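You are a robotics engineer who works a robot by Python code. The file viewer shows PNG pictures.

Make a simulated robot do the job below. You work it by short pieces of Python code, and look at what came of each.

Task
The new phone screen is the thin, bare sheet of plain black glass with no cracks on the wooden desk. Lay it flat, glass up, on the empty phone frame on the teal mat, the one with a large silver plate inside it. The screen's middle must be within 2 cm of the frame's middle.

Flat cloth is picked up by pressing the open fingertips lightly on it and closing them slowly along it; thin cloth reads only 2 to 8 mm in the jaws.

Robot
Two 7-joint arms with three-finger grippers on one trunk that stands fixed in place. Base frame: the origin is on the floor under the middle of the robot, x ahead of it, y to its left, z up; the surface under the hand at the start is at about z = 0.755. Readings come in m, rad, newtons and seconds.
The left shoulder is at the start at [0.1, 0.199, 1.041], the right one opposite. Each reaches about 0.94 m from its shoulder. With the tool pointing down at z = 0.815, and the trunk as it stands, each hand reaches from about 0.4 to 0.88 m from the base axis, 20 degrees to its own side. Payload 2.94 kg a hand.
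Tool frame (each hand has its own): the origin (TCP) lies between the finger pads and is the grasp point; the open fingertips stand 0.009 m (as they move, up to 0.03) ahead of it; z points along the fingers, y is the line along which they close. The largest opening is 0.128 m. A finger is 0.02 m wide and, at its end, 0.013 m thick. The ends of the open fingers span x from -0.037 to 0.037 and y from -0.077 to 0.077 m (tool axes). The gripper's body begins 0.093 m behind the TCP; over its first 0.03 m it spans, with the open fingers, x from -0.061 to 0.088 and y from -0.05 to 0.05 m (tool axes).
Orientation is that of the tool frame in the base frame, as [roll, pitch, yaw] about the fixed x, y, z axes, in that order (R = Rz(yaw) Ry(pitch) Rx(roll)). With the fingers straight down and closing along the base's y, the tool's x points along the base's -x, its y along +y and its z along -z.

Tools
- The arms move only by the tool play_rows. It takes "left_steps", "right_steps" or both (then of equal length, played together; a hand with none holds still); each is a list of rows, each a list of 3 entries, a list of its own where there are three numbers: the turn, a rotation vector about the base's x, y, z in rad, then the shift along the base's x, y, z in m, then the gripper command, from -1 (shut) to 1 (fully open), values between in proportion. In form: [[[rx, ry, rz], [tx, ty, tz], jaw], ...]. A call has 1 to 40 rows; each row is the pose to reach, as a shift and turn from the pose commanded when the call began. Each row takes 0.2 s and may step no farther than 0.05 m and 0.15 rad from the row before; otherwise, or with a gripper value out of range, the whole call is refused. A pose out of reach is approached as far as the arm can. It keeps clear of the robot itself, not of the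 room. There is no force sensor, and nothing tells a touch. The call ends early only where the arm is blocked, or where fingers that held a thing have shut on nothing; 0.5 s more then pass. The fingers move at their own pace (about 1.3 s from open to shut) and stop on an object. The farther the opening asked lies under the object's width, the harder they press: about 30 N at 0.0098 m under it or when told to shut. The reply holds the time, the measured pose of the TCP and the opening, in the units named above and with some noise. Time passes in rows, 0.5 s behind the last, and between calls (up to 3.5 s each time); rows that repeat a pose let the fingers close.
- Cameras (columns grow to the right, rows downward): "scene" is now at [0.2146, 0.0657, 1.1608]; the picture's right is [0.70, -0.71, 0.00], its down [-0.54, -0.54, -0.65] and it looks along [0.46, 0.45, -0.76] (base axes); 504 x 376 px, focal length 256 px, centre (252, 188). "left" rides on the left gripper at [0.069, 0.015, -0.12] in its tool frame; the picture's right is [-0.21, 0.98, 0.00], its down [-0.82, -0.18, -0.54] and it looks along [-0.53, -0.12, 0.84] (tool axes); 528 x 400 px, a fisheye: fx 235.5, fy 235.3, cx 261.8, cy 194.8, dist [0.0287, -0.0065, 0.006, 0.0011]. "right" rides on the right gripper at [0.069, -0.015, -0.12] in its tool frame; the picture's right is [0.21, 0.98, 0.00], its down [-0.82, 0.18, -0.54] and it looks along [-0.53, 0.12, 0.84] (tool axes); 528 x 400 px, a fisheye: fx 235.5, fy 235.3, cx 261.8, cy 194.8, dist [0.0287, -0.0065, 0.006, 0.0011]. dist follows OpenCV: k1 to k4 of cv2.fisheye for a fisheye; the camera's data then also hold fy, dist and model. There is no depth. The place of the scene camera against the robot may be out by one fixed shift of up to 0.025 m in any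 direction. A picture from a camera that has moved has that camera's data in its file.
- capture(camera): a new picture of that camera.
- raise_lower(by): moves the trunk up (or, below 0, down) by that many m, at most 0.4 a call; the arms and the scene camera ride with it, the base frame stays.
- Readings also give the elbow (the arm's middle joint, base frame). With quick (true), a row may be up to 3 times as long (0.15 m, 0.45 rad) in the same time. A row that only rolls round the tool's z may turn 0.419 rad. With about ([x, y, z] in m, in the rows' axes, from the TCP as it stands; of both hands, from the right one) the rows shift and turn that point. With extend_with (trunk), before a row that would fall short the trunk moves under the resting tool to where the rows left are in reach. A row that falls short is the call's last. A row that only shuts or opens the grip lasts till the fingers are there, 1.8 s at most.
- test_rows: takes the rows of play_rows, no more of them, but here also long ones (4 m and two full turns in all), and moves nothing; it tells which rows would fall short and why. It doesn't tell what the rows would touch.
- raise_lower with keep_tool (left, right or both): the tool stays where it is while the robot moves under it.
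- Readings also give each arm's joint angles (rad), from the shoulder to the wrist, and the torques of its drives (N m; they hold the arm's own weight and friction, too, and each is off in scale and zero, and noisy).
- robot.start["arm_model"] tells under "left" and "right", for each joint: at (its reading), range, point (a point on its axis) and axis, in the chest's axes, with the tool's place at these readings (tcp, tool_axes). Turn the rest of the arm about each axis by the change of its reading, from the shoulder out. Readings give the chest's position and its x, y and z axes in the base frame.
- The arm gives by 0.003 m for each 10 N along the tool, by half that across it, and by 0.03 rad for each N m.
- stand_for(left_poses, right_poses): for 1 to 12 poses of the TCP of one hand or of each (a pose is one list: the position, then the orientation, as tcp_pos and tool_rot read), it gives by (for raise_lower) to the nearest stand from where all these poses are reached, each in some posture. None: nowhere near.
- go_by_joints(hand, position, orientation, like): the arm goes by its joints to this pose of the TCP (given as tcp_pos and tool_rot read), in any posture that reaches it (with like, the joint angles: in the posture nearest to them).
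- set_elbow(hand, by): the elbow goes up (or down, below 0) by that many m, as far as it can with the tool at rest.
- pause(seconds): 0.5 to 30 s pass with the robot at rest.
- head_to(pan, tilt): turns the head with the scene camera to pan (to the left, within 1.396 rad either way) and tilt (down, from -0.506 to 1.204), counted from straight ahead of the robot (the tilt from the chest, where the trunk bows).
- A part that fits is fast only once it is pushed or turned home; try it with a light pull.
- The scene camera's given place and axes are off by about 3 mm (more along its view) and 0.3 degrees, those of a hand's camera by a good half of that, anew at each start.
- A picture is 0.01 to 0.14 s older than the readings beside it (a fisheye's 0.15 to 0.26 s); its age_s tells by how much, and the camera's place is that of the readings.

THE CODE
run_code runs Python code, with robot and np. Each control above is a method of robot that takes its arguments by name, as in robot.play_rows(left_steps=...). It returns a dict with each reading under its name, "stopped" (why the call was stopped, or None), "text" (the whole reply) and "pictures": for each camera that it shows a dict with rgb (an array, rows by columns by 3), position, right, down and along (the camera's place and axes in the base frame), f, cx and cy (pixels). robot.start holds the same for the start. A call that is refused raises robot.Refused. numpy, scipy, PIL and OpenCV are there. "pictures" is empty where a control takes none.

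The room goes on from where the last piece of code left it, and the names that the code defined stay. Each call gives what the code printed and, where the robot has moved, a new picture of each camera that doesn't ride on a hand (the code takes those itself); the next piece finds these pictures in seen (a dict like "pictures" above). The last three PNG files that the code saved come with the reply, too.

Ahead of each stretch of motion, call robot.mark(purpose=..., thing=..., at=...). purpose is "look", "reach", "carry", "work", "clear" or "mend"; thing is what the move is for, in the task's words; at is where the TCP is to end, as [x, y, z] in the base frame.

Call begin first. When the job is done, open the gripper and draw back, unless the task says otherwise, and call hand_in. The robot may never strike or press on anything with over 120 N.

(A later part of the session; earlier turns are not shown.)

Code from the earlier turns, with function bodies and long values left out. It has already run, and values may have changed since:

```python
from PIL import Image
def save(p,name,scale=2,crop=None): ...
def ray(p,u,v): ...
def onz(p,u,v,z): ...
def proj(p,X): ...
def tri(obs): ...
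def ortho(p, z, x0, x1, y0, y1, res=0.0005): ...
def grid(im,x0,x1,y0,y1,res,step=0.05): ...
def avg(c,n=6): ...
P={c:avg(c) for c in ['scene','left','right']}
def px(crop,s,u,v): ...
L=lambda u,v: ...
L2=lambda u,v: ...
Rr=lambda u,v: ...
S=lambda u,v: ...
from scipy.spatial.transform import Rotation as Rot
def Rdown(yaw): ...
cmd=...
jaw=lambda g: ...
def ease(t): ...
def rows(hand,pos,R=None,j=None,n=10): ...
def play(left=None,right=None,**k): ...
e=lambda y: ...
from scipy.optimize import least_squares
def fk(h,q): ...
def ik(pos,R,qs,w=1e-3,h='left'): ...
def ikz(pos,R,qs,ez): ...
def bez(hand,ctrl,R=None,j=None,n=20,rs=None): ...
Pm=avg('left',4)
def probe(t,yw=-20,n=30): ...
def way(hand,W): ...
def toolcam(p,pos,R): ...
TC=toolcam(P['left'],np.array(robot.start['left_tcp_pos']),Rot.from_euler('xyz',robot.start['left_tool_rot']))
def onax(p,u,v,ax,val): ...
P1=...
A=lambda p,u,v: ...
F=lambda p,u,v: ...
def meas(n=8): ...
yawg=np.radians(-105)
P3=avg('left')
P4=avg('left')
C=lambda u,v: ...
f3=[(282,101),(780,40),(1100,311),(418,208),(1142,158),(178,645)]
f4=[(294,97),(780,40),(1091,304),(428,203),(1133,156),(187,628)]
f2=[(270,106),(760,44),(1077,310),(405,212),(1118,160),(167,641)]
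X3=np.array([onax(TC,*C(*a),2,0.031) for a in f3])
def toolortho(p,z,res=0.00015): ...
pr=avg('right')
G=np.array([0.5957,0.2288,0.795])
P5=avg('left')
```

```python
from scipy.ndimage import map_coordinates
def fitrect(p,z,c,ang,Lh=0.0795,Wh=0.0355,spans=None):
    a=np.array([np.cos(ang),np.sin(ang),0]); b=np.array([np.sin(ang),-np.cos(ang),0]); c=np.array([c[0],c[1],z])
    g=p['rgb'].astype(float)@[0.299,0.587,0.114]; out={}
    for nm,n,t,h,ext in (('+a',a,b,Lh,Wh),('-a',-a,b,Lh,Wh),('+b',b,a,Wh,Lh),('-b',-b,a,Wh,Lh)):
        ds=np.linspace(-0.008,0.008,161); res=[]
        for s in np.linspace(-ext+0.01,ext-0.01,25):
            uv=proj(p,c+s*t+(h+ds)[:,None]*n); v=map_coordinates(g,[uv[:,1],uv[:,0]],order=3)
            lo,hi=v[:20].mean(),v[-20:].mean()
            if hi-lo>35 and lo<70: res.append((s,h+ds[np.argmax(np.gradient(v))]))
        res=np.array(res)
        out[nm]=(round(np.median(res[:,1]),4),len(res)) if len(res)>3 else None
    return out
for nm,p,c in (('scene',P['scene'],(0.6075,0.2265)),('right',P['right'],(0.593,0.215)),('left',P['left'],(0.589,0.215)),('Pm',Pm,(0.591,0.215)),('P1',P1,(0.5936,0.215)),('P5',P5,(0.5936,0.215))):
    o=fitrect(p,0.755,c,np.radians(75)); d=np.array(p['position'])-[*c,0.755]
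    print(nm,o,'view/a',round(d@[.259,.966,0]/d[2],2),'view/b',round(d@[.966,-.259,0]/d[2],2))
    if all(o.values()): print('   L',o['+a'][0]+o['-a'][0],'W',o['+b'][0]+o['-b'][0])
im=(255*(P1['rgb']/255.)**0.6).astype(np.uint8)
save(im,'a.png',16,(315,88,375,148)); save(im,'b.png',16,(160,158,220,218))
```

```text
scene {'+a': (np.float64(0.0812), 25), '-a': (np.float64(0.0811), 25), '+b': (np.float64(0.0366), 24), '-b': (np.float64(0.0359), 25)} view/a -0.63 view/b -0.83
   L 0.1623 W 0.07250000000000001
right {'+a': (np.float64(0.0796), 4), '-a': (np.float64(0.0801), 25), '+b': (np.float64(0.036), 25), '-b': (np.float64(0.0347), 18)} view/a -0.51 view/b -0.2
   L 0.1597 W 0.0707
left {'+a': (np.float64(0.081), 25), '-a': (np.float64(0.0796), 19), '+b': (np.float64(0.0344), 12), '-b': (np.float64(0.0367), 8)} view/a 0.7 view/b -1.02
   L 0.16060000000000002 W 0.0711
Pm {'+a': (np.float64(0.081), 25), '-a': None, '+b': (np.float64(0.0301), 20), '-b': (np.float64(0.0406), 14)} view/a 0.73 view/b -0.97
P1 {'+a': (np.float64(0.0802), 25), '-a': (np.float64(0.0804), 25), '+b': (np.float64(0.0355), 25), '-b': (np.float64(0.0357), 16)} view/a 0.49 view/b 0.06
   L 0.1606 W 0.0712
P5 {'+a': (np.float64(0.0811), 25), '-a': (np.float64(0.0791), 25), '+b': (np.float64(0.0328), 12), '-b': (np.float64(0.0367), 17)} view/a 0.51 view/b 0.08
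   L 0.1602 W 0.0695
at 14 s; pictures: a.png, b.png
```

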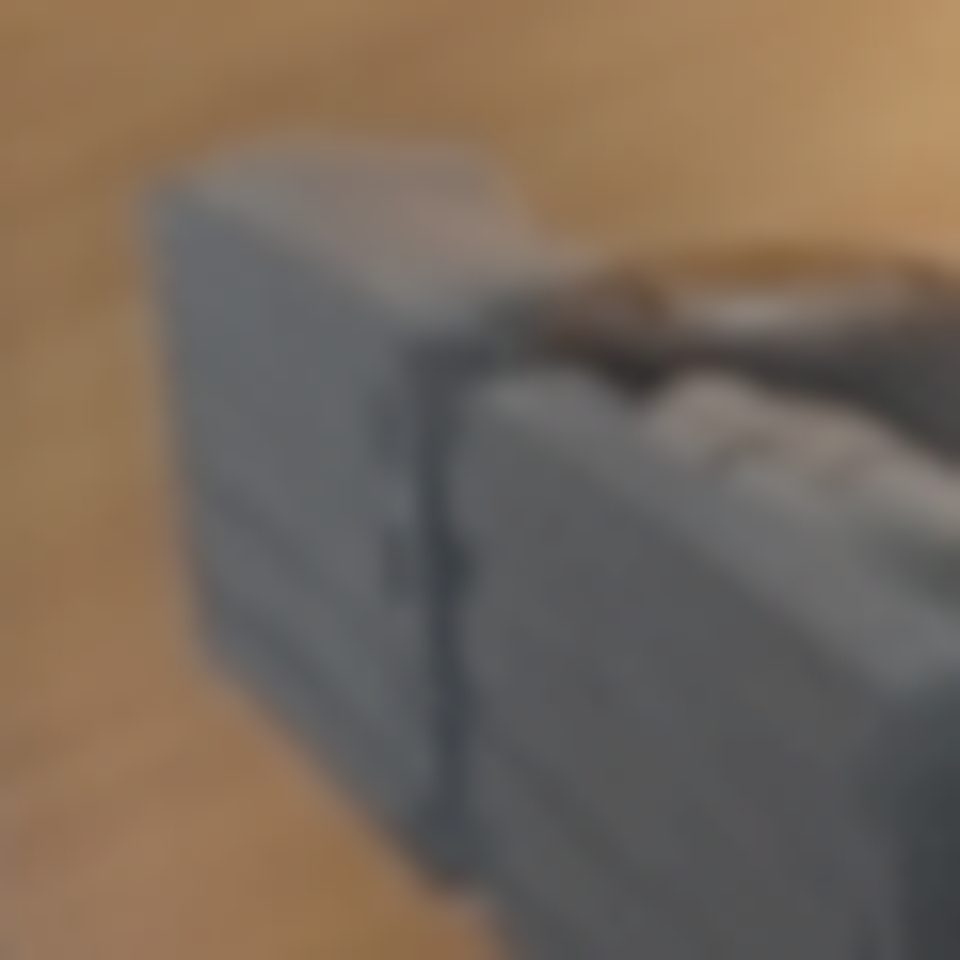

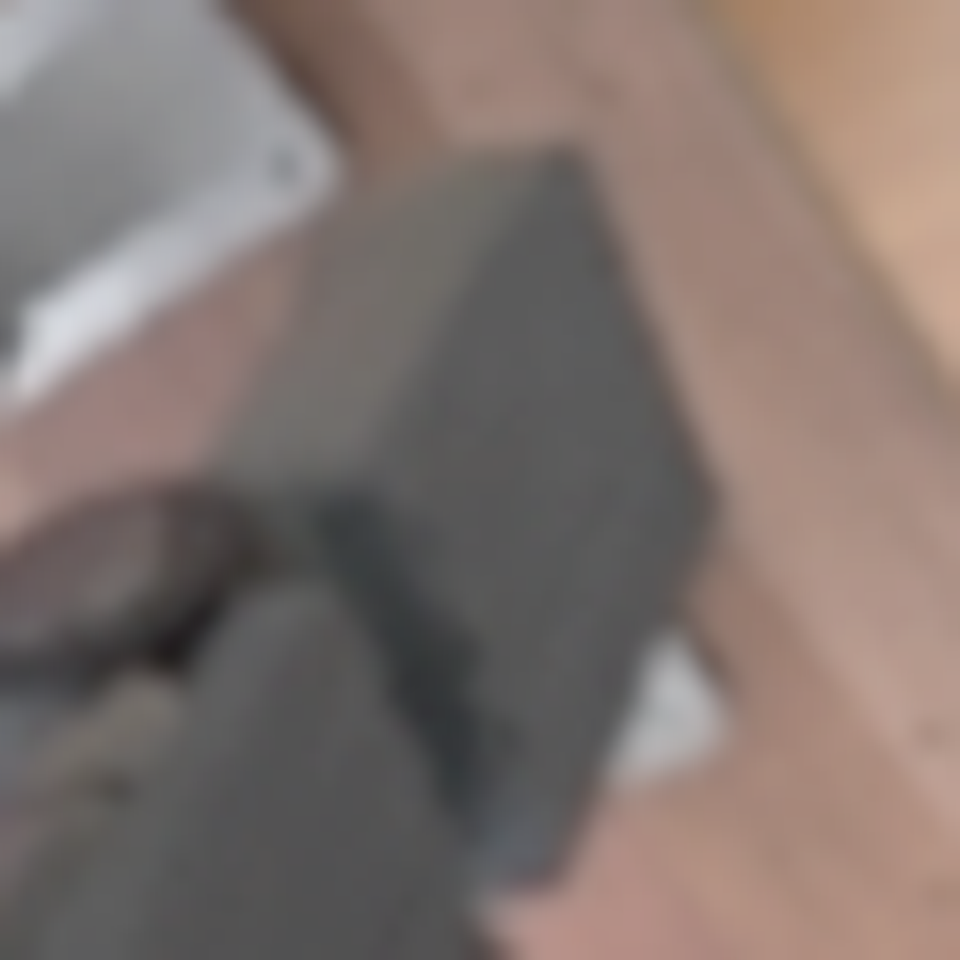

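```python
G=np.array([0.5959,0.2287,0.7805])
robot.mark(purpose='mend',thing='new phone screen',at=G.tolist())
l=rows('left',G,None,None,7)
for rw in l: rw[2]=jaw(0.078)
r=play(l)
P6=avg('left')
r=play([[[0,0,0],[0,0,0],jaw(0.0685)]])
P7=avg('left')
Image.fromarray(np.hstack([toolortho(P6,0.030),toolortho(P7,0.030)])).save('a.png')
```

```text
stopped None cmd [0.5959 0.2287 0.7805] meas [0.5952, 0.2292, 0.7808] [3.14, 0.0, 1.303] 0.0775 [19.59, 12.08, 9.68, 1.24, 0.09, -0.02, -0.1]
stopped None cmd [0.5959 0.2287 0.7805] meas [0.5948, 0.229, 0.7836] [3.14, 0.0, 1.305] 0.0695 [17.95, 11.8, 8.56, 0.81, -0.09, 0.13, 0.0]
at 17 s; pictures: scene, a.png
```

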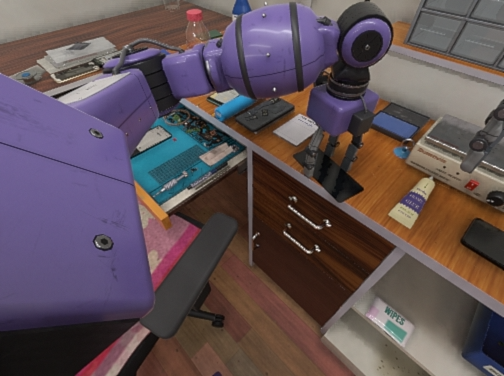

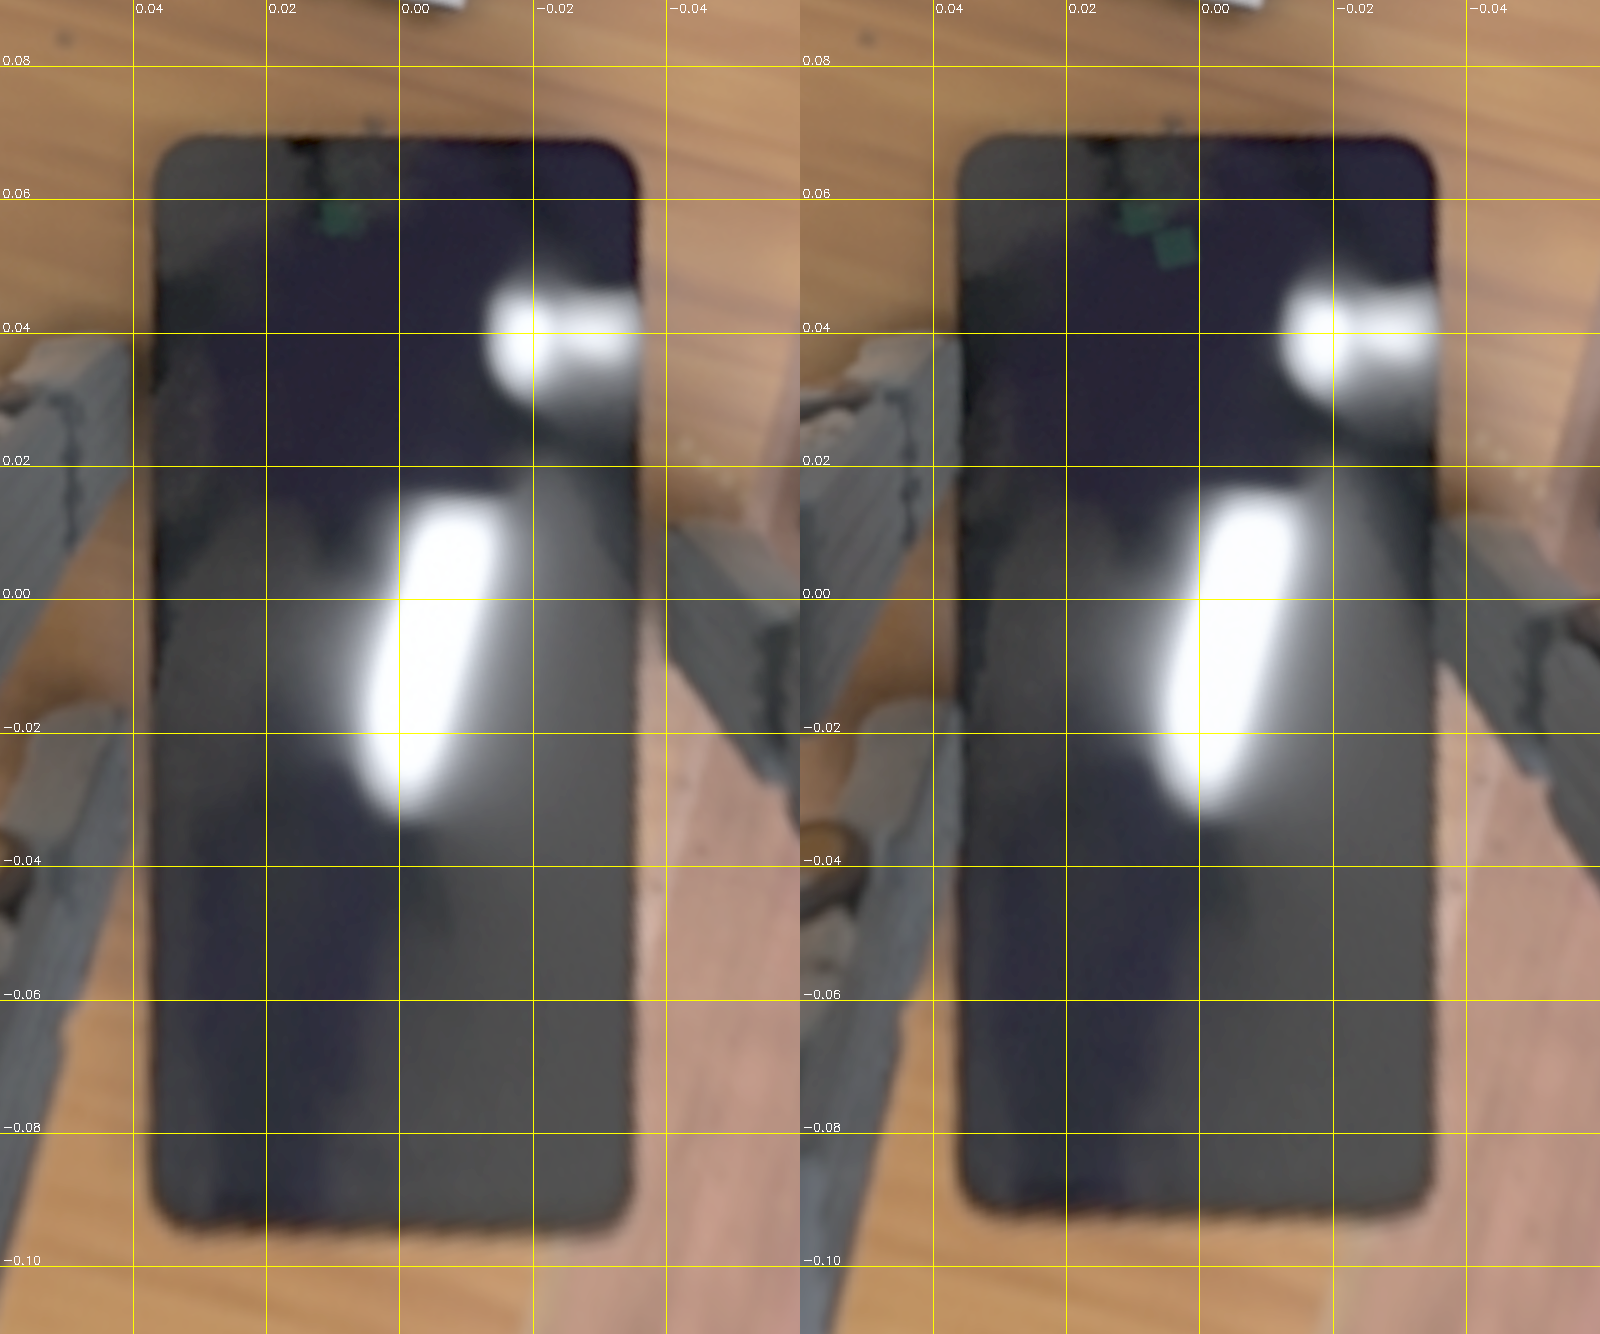

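```python
G=np.array([0.5959,0.2287,0.791])
robot.mark(purpose='carry',thing='new phone screen',at=G.tolist())
r=play(rows('left',G,None,None,5))
P8=avg('left');print(P8['position'])
Image.fromarray(np.hstack([toolortho(P7,0.030),toolortho(P8,0.030)])).save('a.png')
save(avg('scene'),'b.png',10,(280,120,380,210))
```

```text
stopped None cmd [0.5959 0.2287 0.791 ] meas [0.5951, 0.2286, 0.7913] [3.141, 0.0, 1.305] 0.0657 [20.8, 12.09, 10.21, 1.36, 0.05, -0.08, 0.03]
[0.6284 0.2916 0.9111]
at 18 s; pictures: scene, a.png, b.png
```

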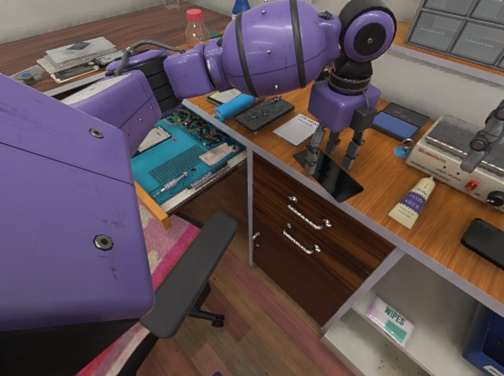

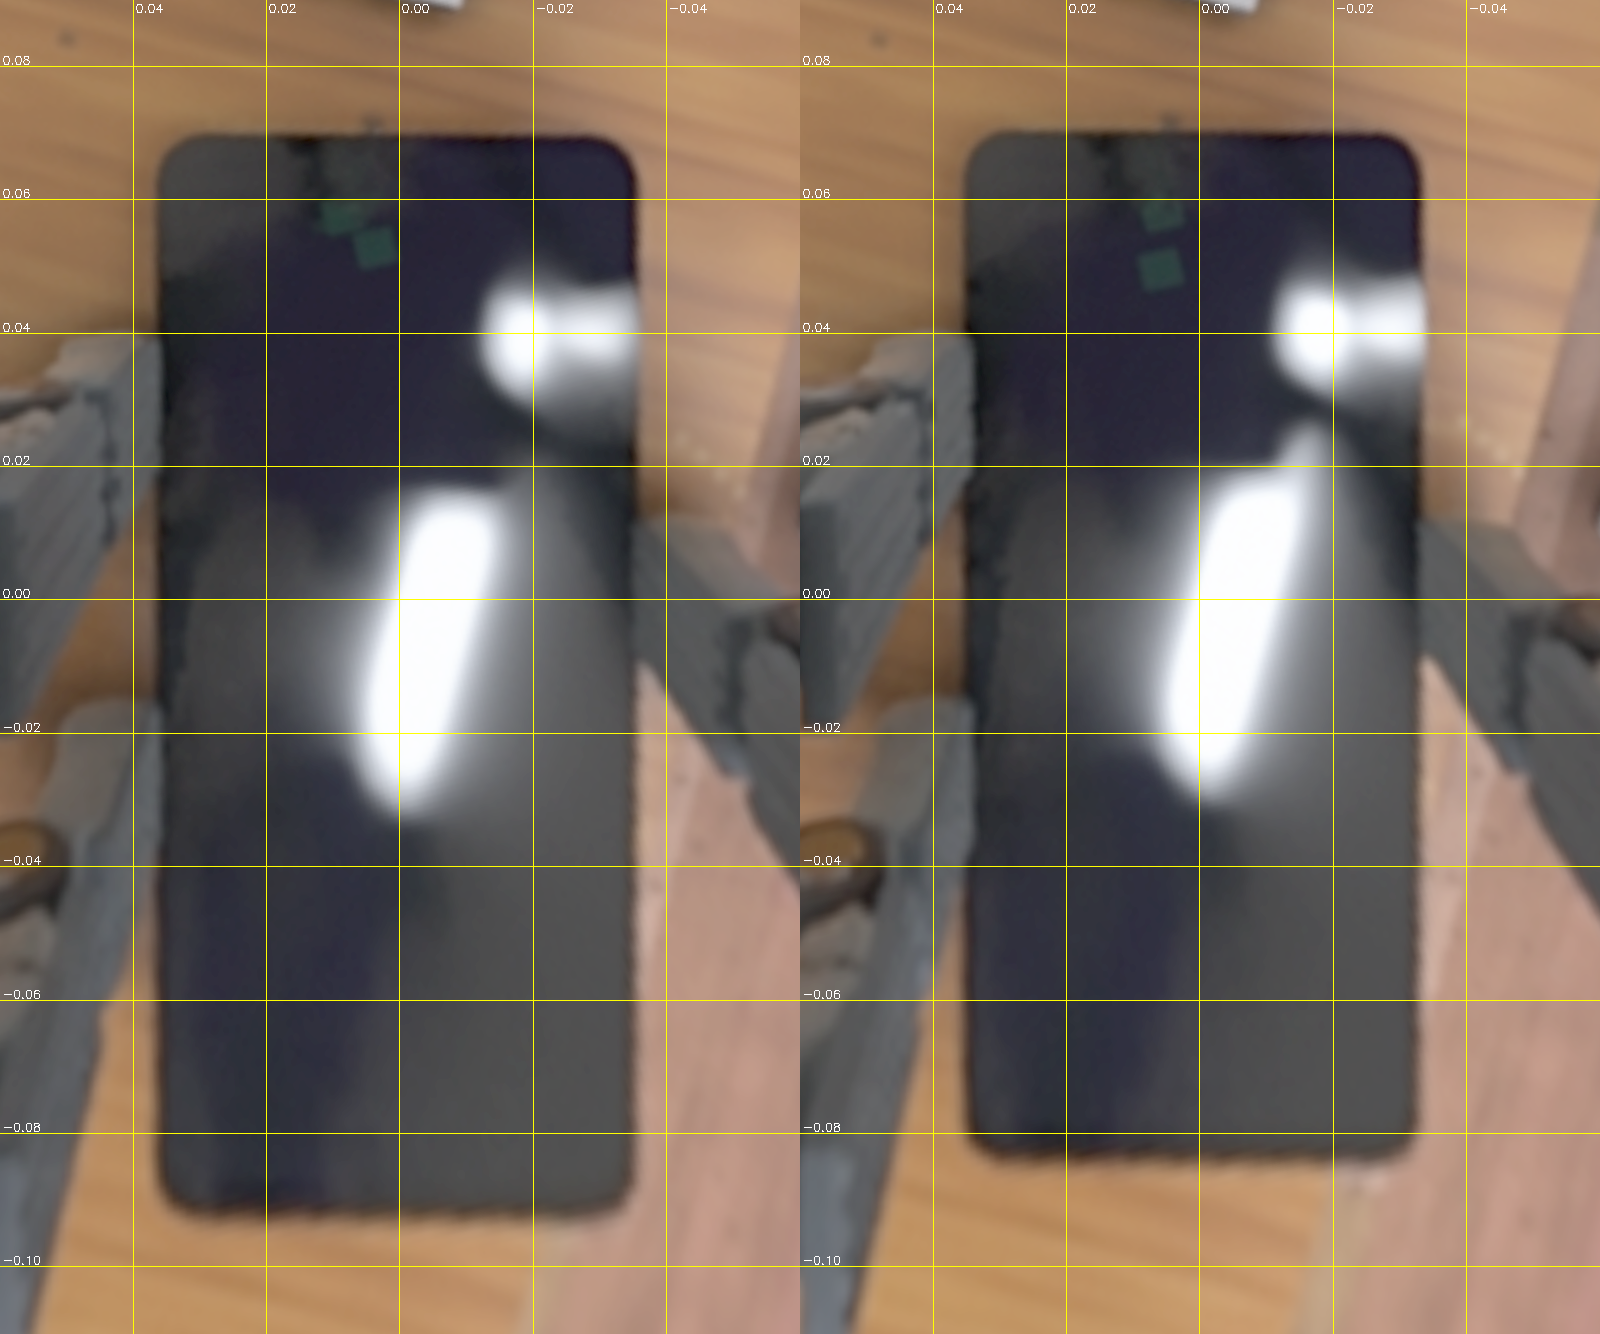

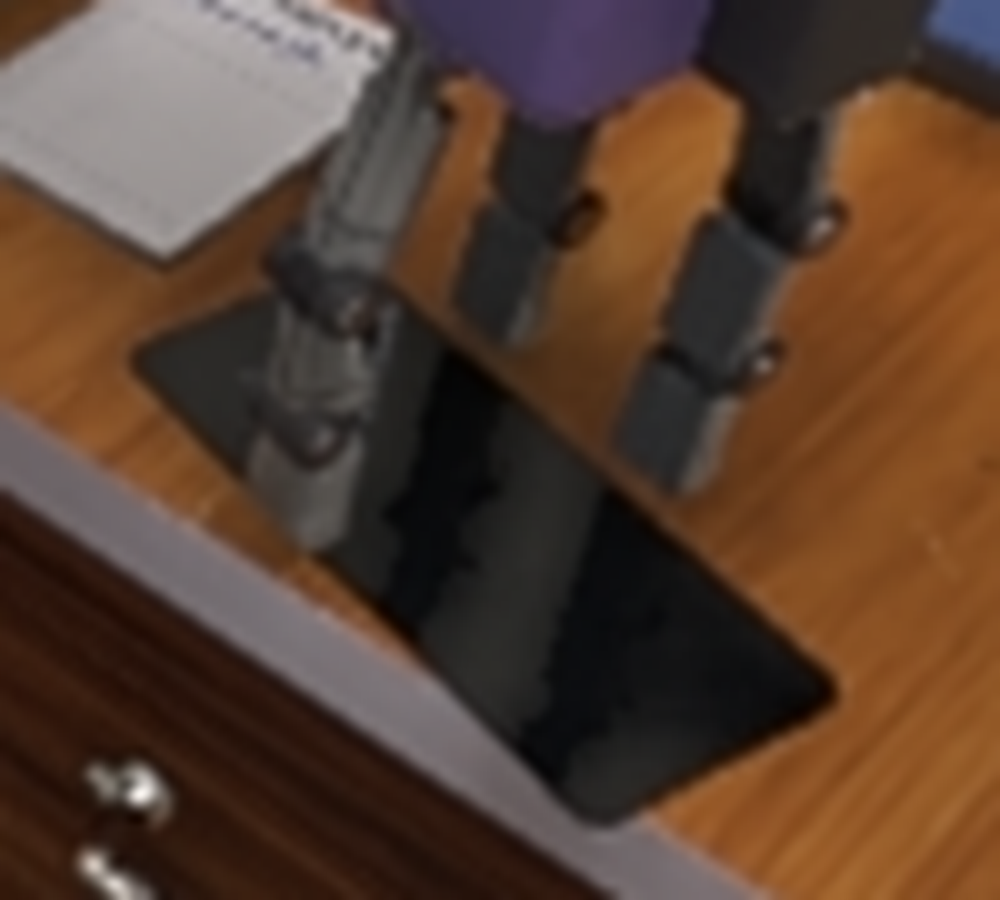

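```python
def tx_(y): return np.array([-np.cos(y),-np.sin(y),0])
C0=np.array([0.5959,0.2287,0.7815])-0.012*tx_(yawg); print(C0)
yaw1=np.radians(17); C1=np.array([0.565,0.205,0.7815])
ym=np.radians(-45); Cm=np.array([0.593,0.207,0.7815])
W=[(C0+0.012*tx_(yawg),yawg),(Cm+0.012*tx_(ym),ym),(C1+0.012*tx_(yaw1),yaw1),(C1+0.046*tx_(yaw1),yaw1),(C1+0.046*tx_(yaw1)+[-0.02,0,0.03],yaw1),([0.40,0.40,0.80],0.1),([0.346,0.714,0.76],0),([0.346,0.714,0.688],0),([0.346,0.70,0.82],0)]
print(robot.test_rows(left_steps=way('left',W))['text'])
B=(0.45,0.80,0.05,0.40);res=0.00035
Image.fromarray(grid(ortho(P['right'],0.755,*B,res),*B,res)).save('a.png')
```

```text
[0.59279417 0.21710889 0.7815    ]
every row is in reach
at 18 s; pictures: scene, a.png
```

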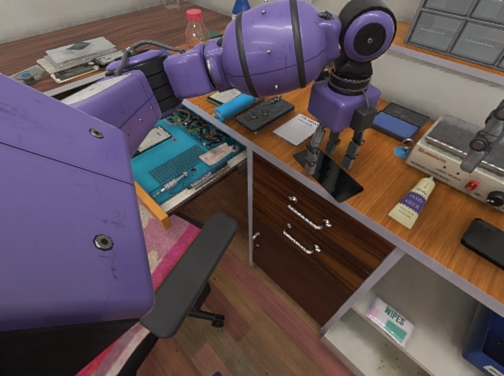

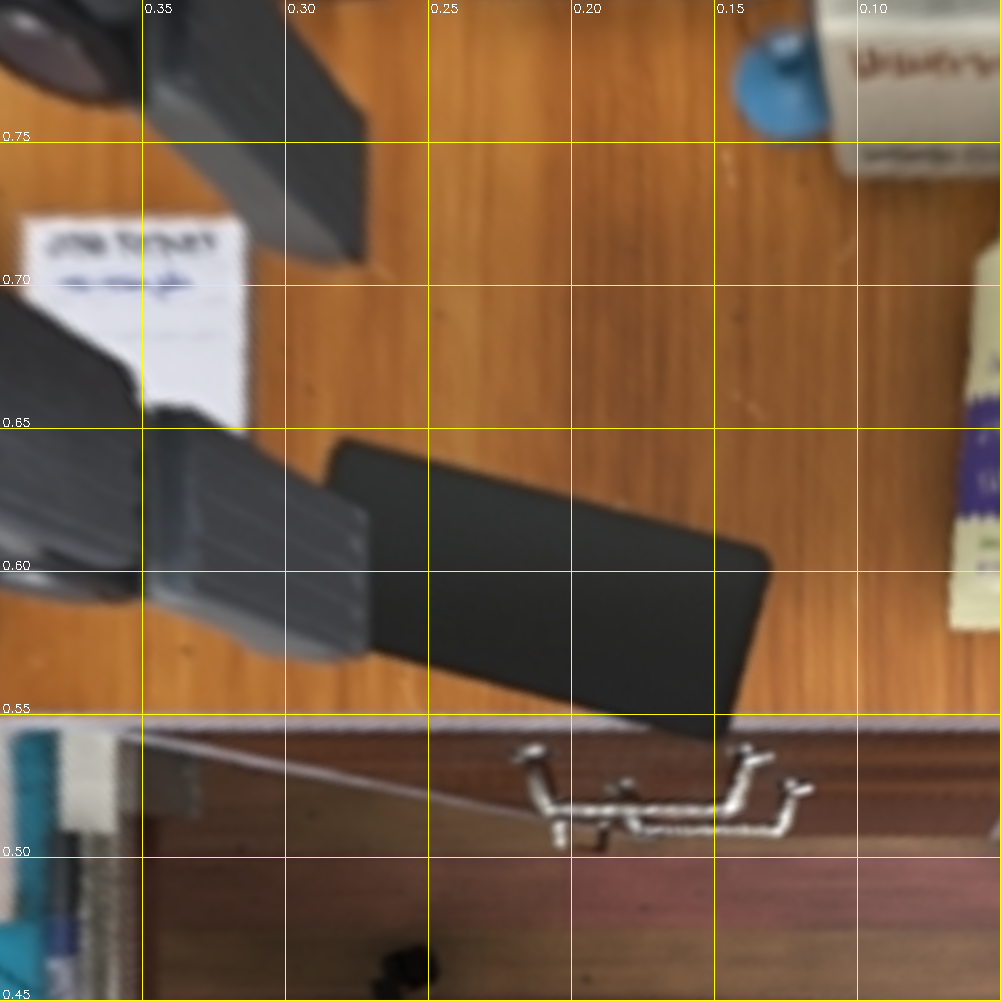

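```python
def slide(Ca,ya,Cb,yb,n,off=0.012,ps=lambda s:s):
    p0,R0,j=cmd['left'];out=[]
    for i in range(1,n+1):
        s=ease(i/n); y=ya+(yb-ya)*s; p=Ca+(Cb-Ca)*ps(s)+off*tx_(y)
        out.append([(Rdown(y)*R0.inv()).as_rotvec().tolist(),(p-p0).tolist(),j])
    return out
G=C0+0.012*tx_(yawg)
robot.mark(purpose='mend',thing='new phone screen',at=G.tolist())
l=rows('left',G,None,None,7)
for rw in l: rw[2]=jaw(0.077)
r=play(l)
robot.mark(purpose='work',thing='new phone screen',at=(Cm+0.012*tx_(ym)).tolist())
cmd['left'][2]=jaw(0.0705)
l=slide(C0,yawg,Cm,ym,16,ps=lambda s:s**0.6)
r=play(l)
P9=avg('left')
Image.fromarray(np.hstack([toolortho(P7,0.030),toolortho(P9,0.030)])).save('a.png')
save(avg('scene'),'b.png',8,(270,110,390,220))
```

```text
stopped None cmd [0.5959 0.2287 0.7815] meas [0.5957, 0.2281, 0.7826] [3.141, 0.0, 1.305] 0.0772 [19.76, 12.95, 10.93, 1.35, 0.07, 0.05, -0.07]
stopped None cmd [0.5845 0.2155 0.7815] meas [0.5841, 0.2149, 0.7845] [3.138, 0.0, 2.347] 0.0706 [18.41, 10.87, 9.45, 0.92, -0.01, 0.48, 0.08]
at 23 s; pictures: scene, a.png, b.png
```

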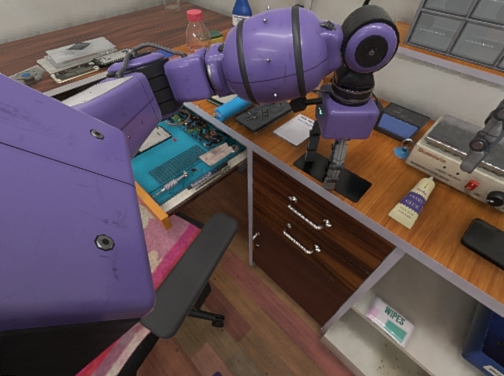

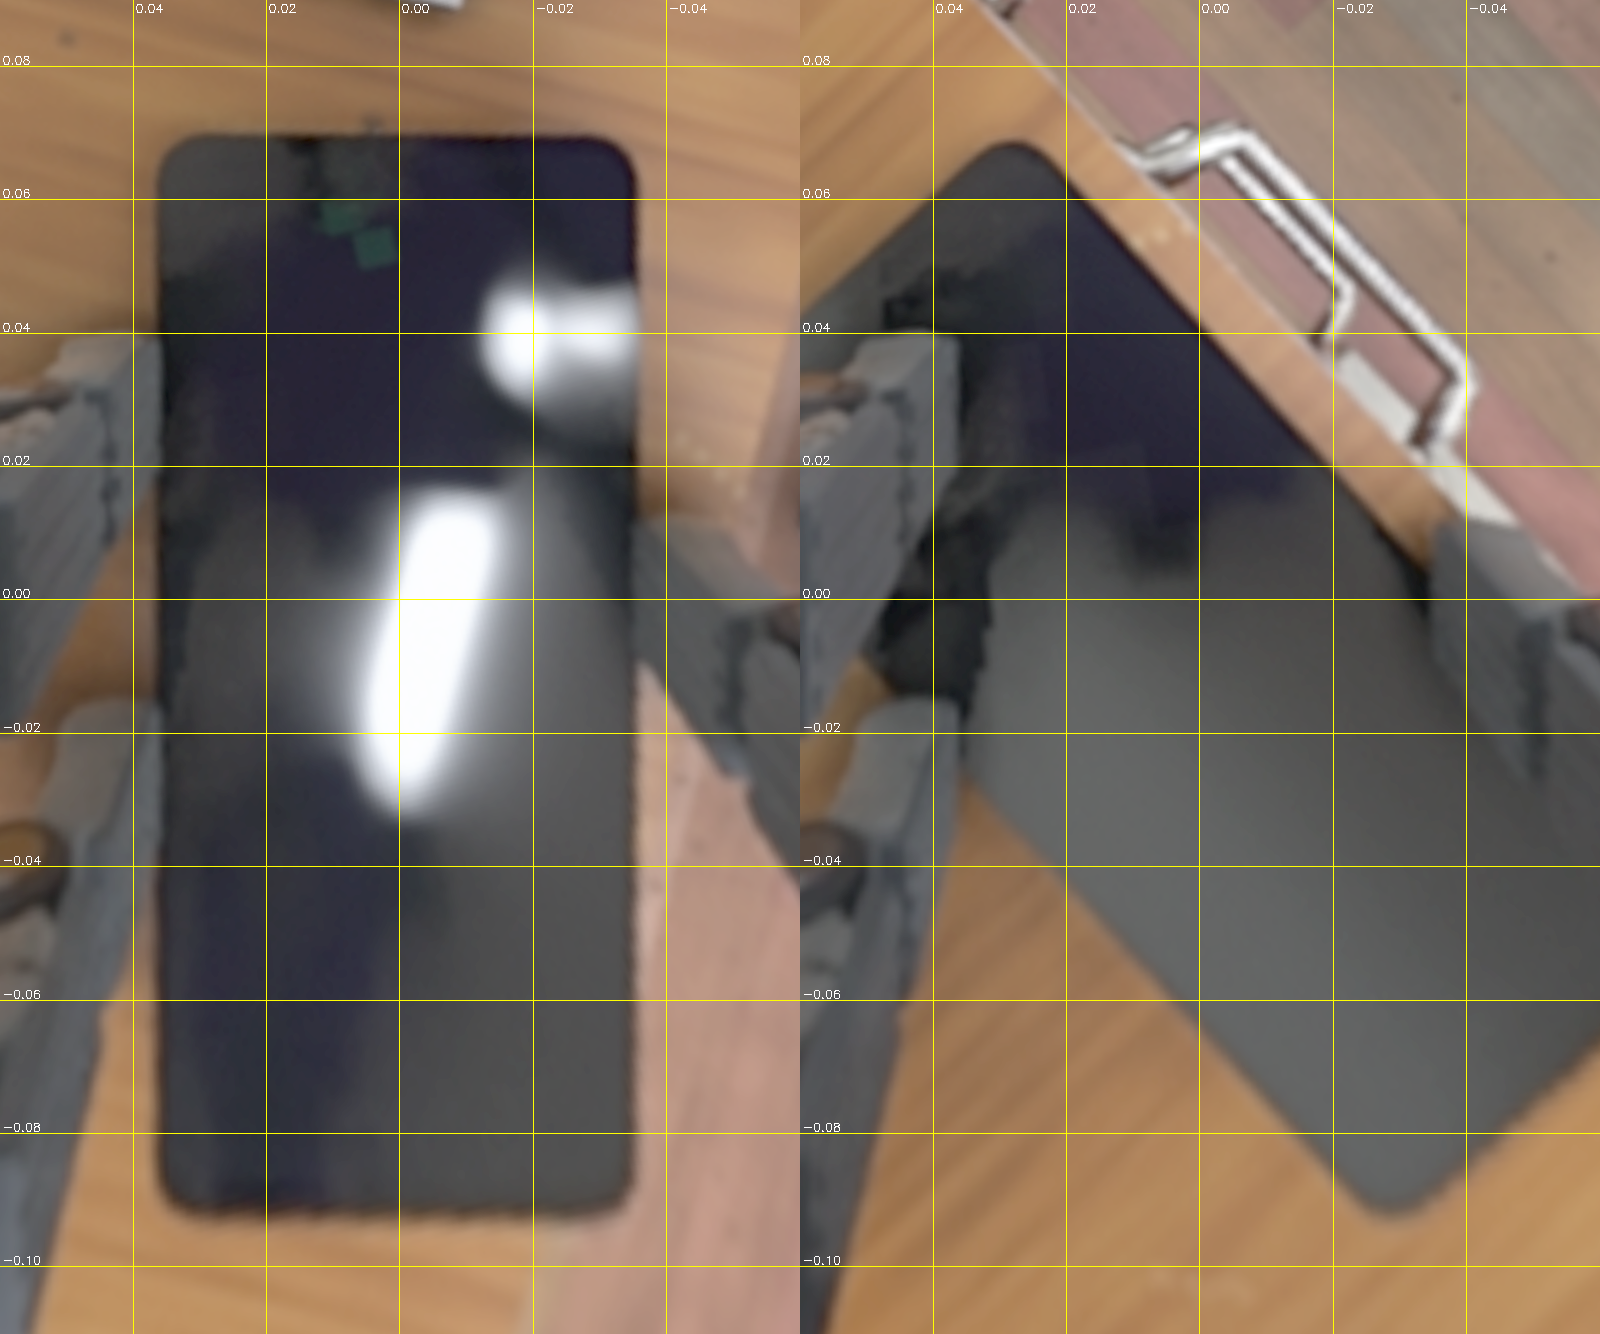

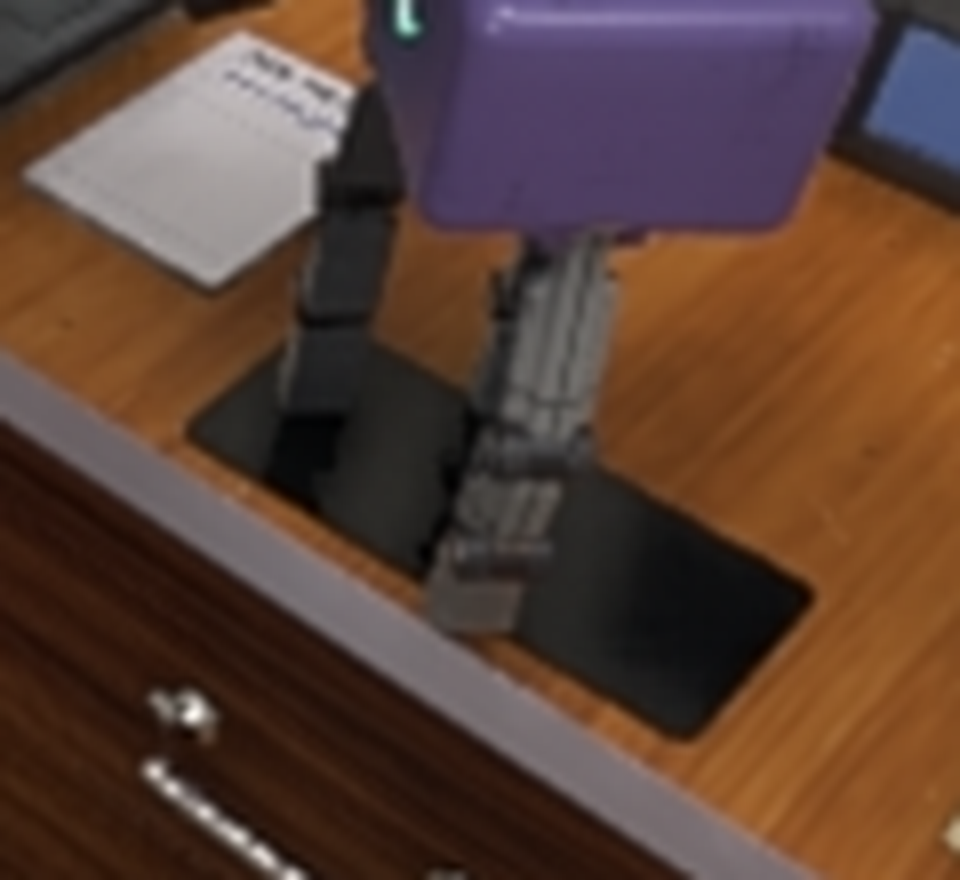

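```python
def fitpose(p,z,c,ang,Lh=0.080,Wh=0.0355,verbose=True):
    rgb=p['rgb'].astype(float); g=rgb.max(2)
    x=np.array([c[0],c[1],ang])
    for it in range(3):
        a=np.array([np.cos(x[2]),np.sin(x[2]),0]); b=np.array([a[1],-a[0],0]); cc=np.array([x[0],x[1],z]); E=[]
        for k,(n,t,h,ext) in enumerate(((a,b,Lh,Wh),(-a,b,Lh,Wh),(b,a,Wh,Lh),(-b,a,Wh,Lh))):
            ds=np.linspace(-0.007,0.007,141)
            for s in np.linspace(-ext+0.009,ext-0.009,25):
                X=cc+s*t+(h+ds)[:,None]*n; uv=proj(p,X); v=map_coordinates(g,[uv[:,1],uv[:,0]],order=1)
                lo,hi=v[:15].mean(),v[-15:].mean()
                if hi-lo>50 and lo<75: E.append((k,*X[np.argmax(v>(lo+hi)/2)][:2]))
        E=np.array(E)
        def f(x):
            a=np.array([np.cos(x[2]),np.sin(x[2])]); b=np.array([a[1],-a[0]]); N=np.array([a,-a,b,-b])[E[:,0].astype(int)]
            return ((E[:,1:]-x[:2])*N).sum(1)-np.where(E[:,0]<2,Lh,Wh)
        s=least_squares(f,x,loss='cauchy',f_scale=0.0007); x=s.x
    if verbose: print('glass',x[:2].round(4),np.degrees(x[2]).round(2),[(int((E[:,0]==k).sum()),round(float(np.median(s.fun[E[:,0]==k])),4)) for k in range(4) if (E[:,0]==k).any()])
    return x
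gp=fitpose(P9,0.755,(0.595,0.207),np.radians(92))
B=(0.50,0.70,0.08,0.40);res=0.00025
Image.fromarray(grid(ortho(P9,0.755,*B,res),*B,res)).save('a.png')
ya=gp[2]-np.pi/2; yb=np.radians(17-90)
W=[([gp[0],gp[1],0.79],ya),([gp[0],gp[1],0.7615],ya),([0.565,0.205,0.7615],yb),([0.565,0.205,0.79],yb),(C1+0.046*tx_(yaw1)+[0,0,0.01],yaw1),(C1+0.046*tx_(yaw1)+[0,0,-0.005],yaw1),(C1+0.046*tx_(yaw1)+[-0.02,0,0.03],yaw1),([0.40,0.40,0.80],0.1),([0.346,0.714,0.76],0),([0.346,0.714,0.688],0)]
print(robot.test_rows(left_steps=way('left',W))['text'])
```

```text
glass [0.5927 0.2072] 92.08 [(22, 0.0001), (21, 0.0001), (12, 0.0), (14, -0.0)]
every row is in reach
at 23 s; pictures: scene, a.png
```

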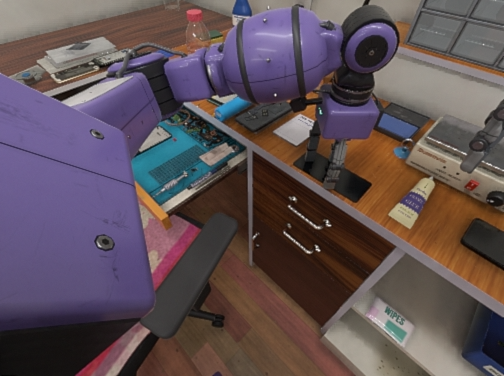

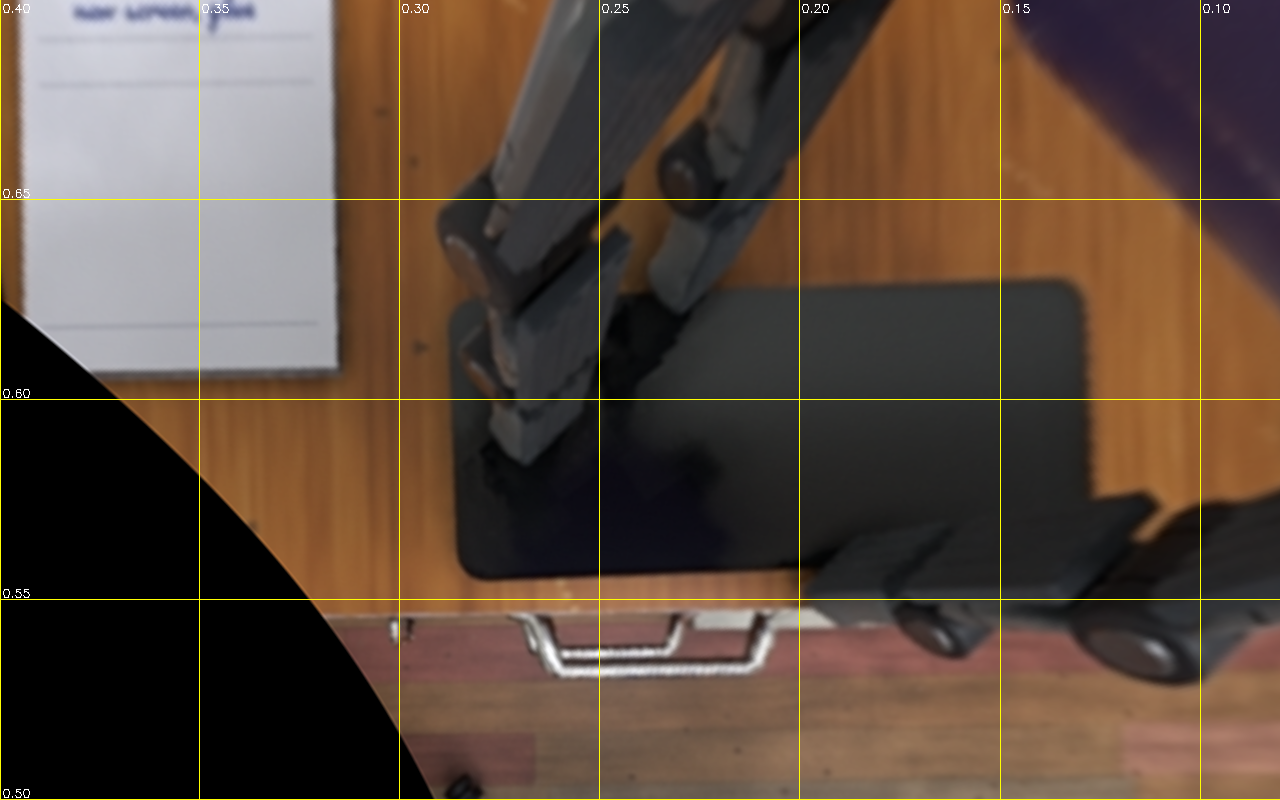

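```python
TC['position']=np.array([0.0685,0.0144,-0.1200])
def basecam(p,r):
    R=Rot.from_euler('xyz',r['left_tool_rot']); q=dict(p)
    q['position']=np.array(r['left_tcp_pos'])+R.apply(TC['position'])
    for k in ['right','down','along']: q[k]=R.apply(TC[k])
    return q
gp=fitpose(basecam(P9,r),0.755,(0.595,0.207),np.radians(92))
ya=gp[2]-np.pi/2
G=np.array([gp[0],gp[1],0.7615])
p0,R0,j0=cmd['left']; rv=(Rdown(ya)*R0.inv()).as_rotvec()
zs=[0.787,0.793,0.796,0.796,0.795,0.792,0.788,0.784,0.779,0.774,0.770,0.766,0.763,0.7615]
l=[]
for i,z in enumerate(zs):
    s=ease(np.clip((i-1)/9,0,1)); p=p0+(G-p0)*s; p[2]=z
    l.append([(rv*s).tolist(),(p-p0).tolist(),j0 if i<2 else 1.0])
robot.mark(purpose='mend',thing='new phone screen',at=G.tolist())
r=play(l)
P10=basecam(avg('left'),r);save(P10,'a.png',2.5)
gp=fitpose(P10,0.755,gp[:2],gp[2])
save(avg('scene'),'b.png',8,(270,110,390,220))
```

```text
glass [0.5933 0.2059] 92.48 [(21, 0.0003), (22, 0.0018), (11, 0.0002), (14, 0.0001)]
stopped None cmd [0.5933 0.2059 0.7615] meas [0.593, 0.2065, 0.7652] [3.141, 0.002, -3.097] 0.1279 [16.62, 11.75, 8.66, 1.74, 0.16, -0.25, -0.04]
glass [0.5922 0.2063] 91.61 [(6, 0.0015), (14, 0.0), (15, 0.0009), (24, 0.0002)]
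at 26 s; pictures: scene, a.png, b.png
```

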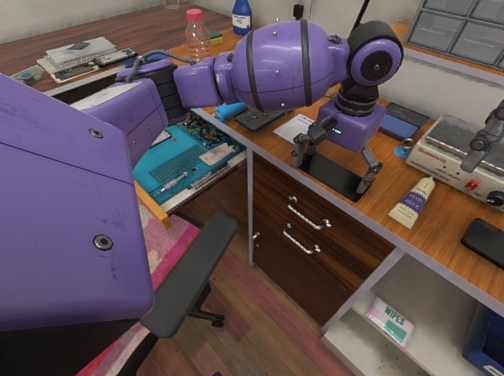

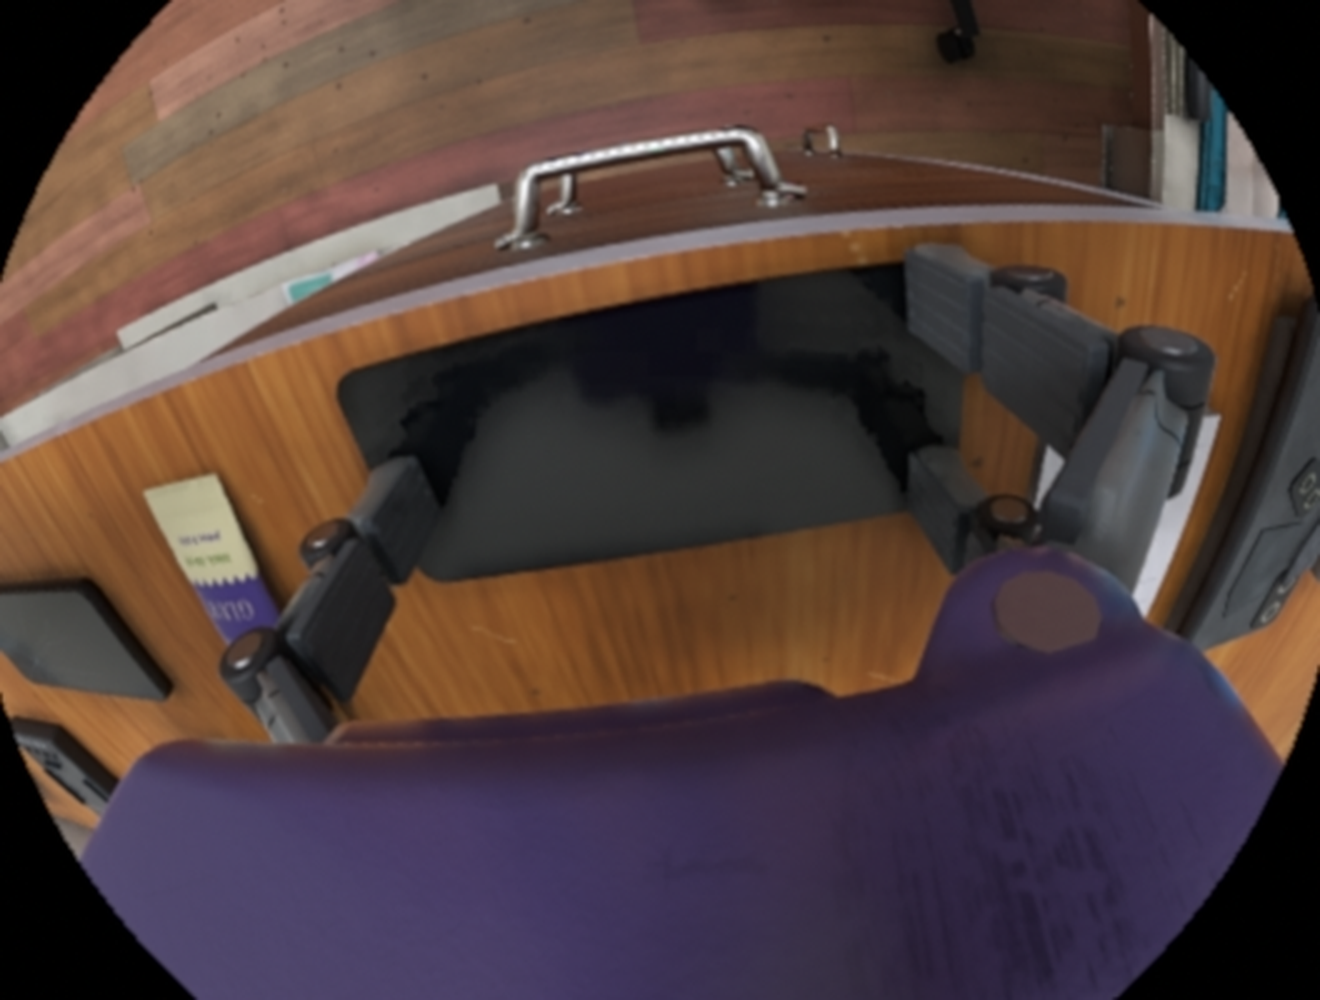

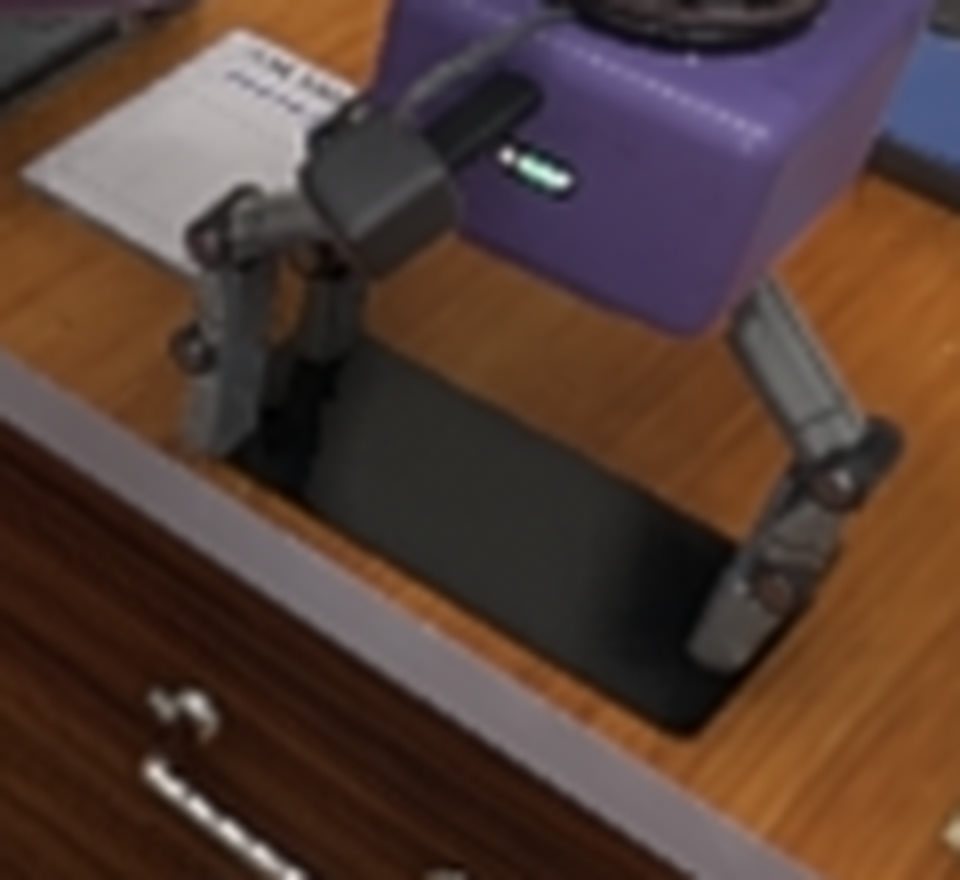

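```python
Ca=cmd['left'][0].copy(); Ca[2]=0.7625
Cb=np.array([0.576,0.206,0.7625]); yb=ya-np.radians(75)
robot.mark(purpose='work',thing='new phone screen',at=Cb.tolist())
r=play(slide(Ca,ya,Cb,yb,16,off=0,ps=lambda s:s**2))
P11=basecam(avg('left'),r);save(P11,'a.png',2.5)
B=(0.46,0.68,0.08,0.34);res=0.00025
Image.fromarray(grid(ortho(P11,0.755,*B,res),*B,res)).save('b.png')
save(avg('scene'),'c.png',8,(270,110,390,220))
```

```text
stopped None cmd [0.576  0.206  0.7625] meas [0.5771, 0.2053, 0.7647] [3.14, 0.003, 1.88] 0.1279 [16.96, 12.38, 8.44, 1.36, -0.12, -0.37, -0.11]
at 30 s; pictures: scene, a.png, b.png, c.png
```

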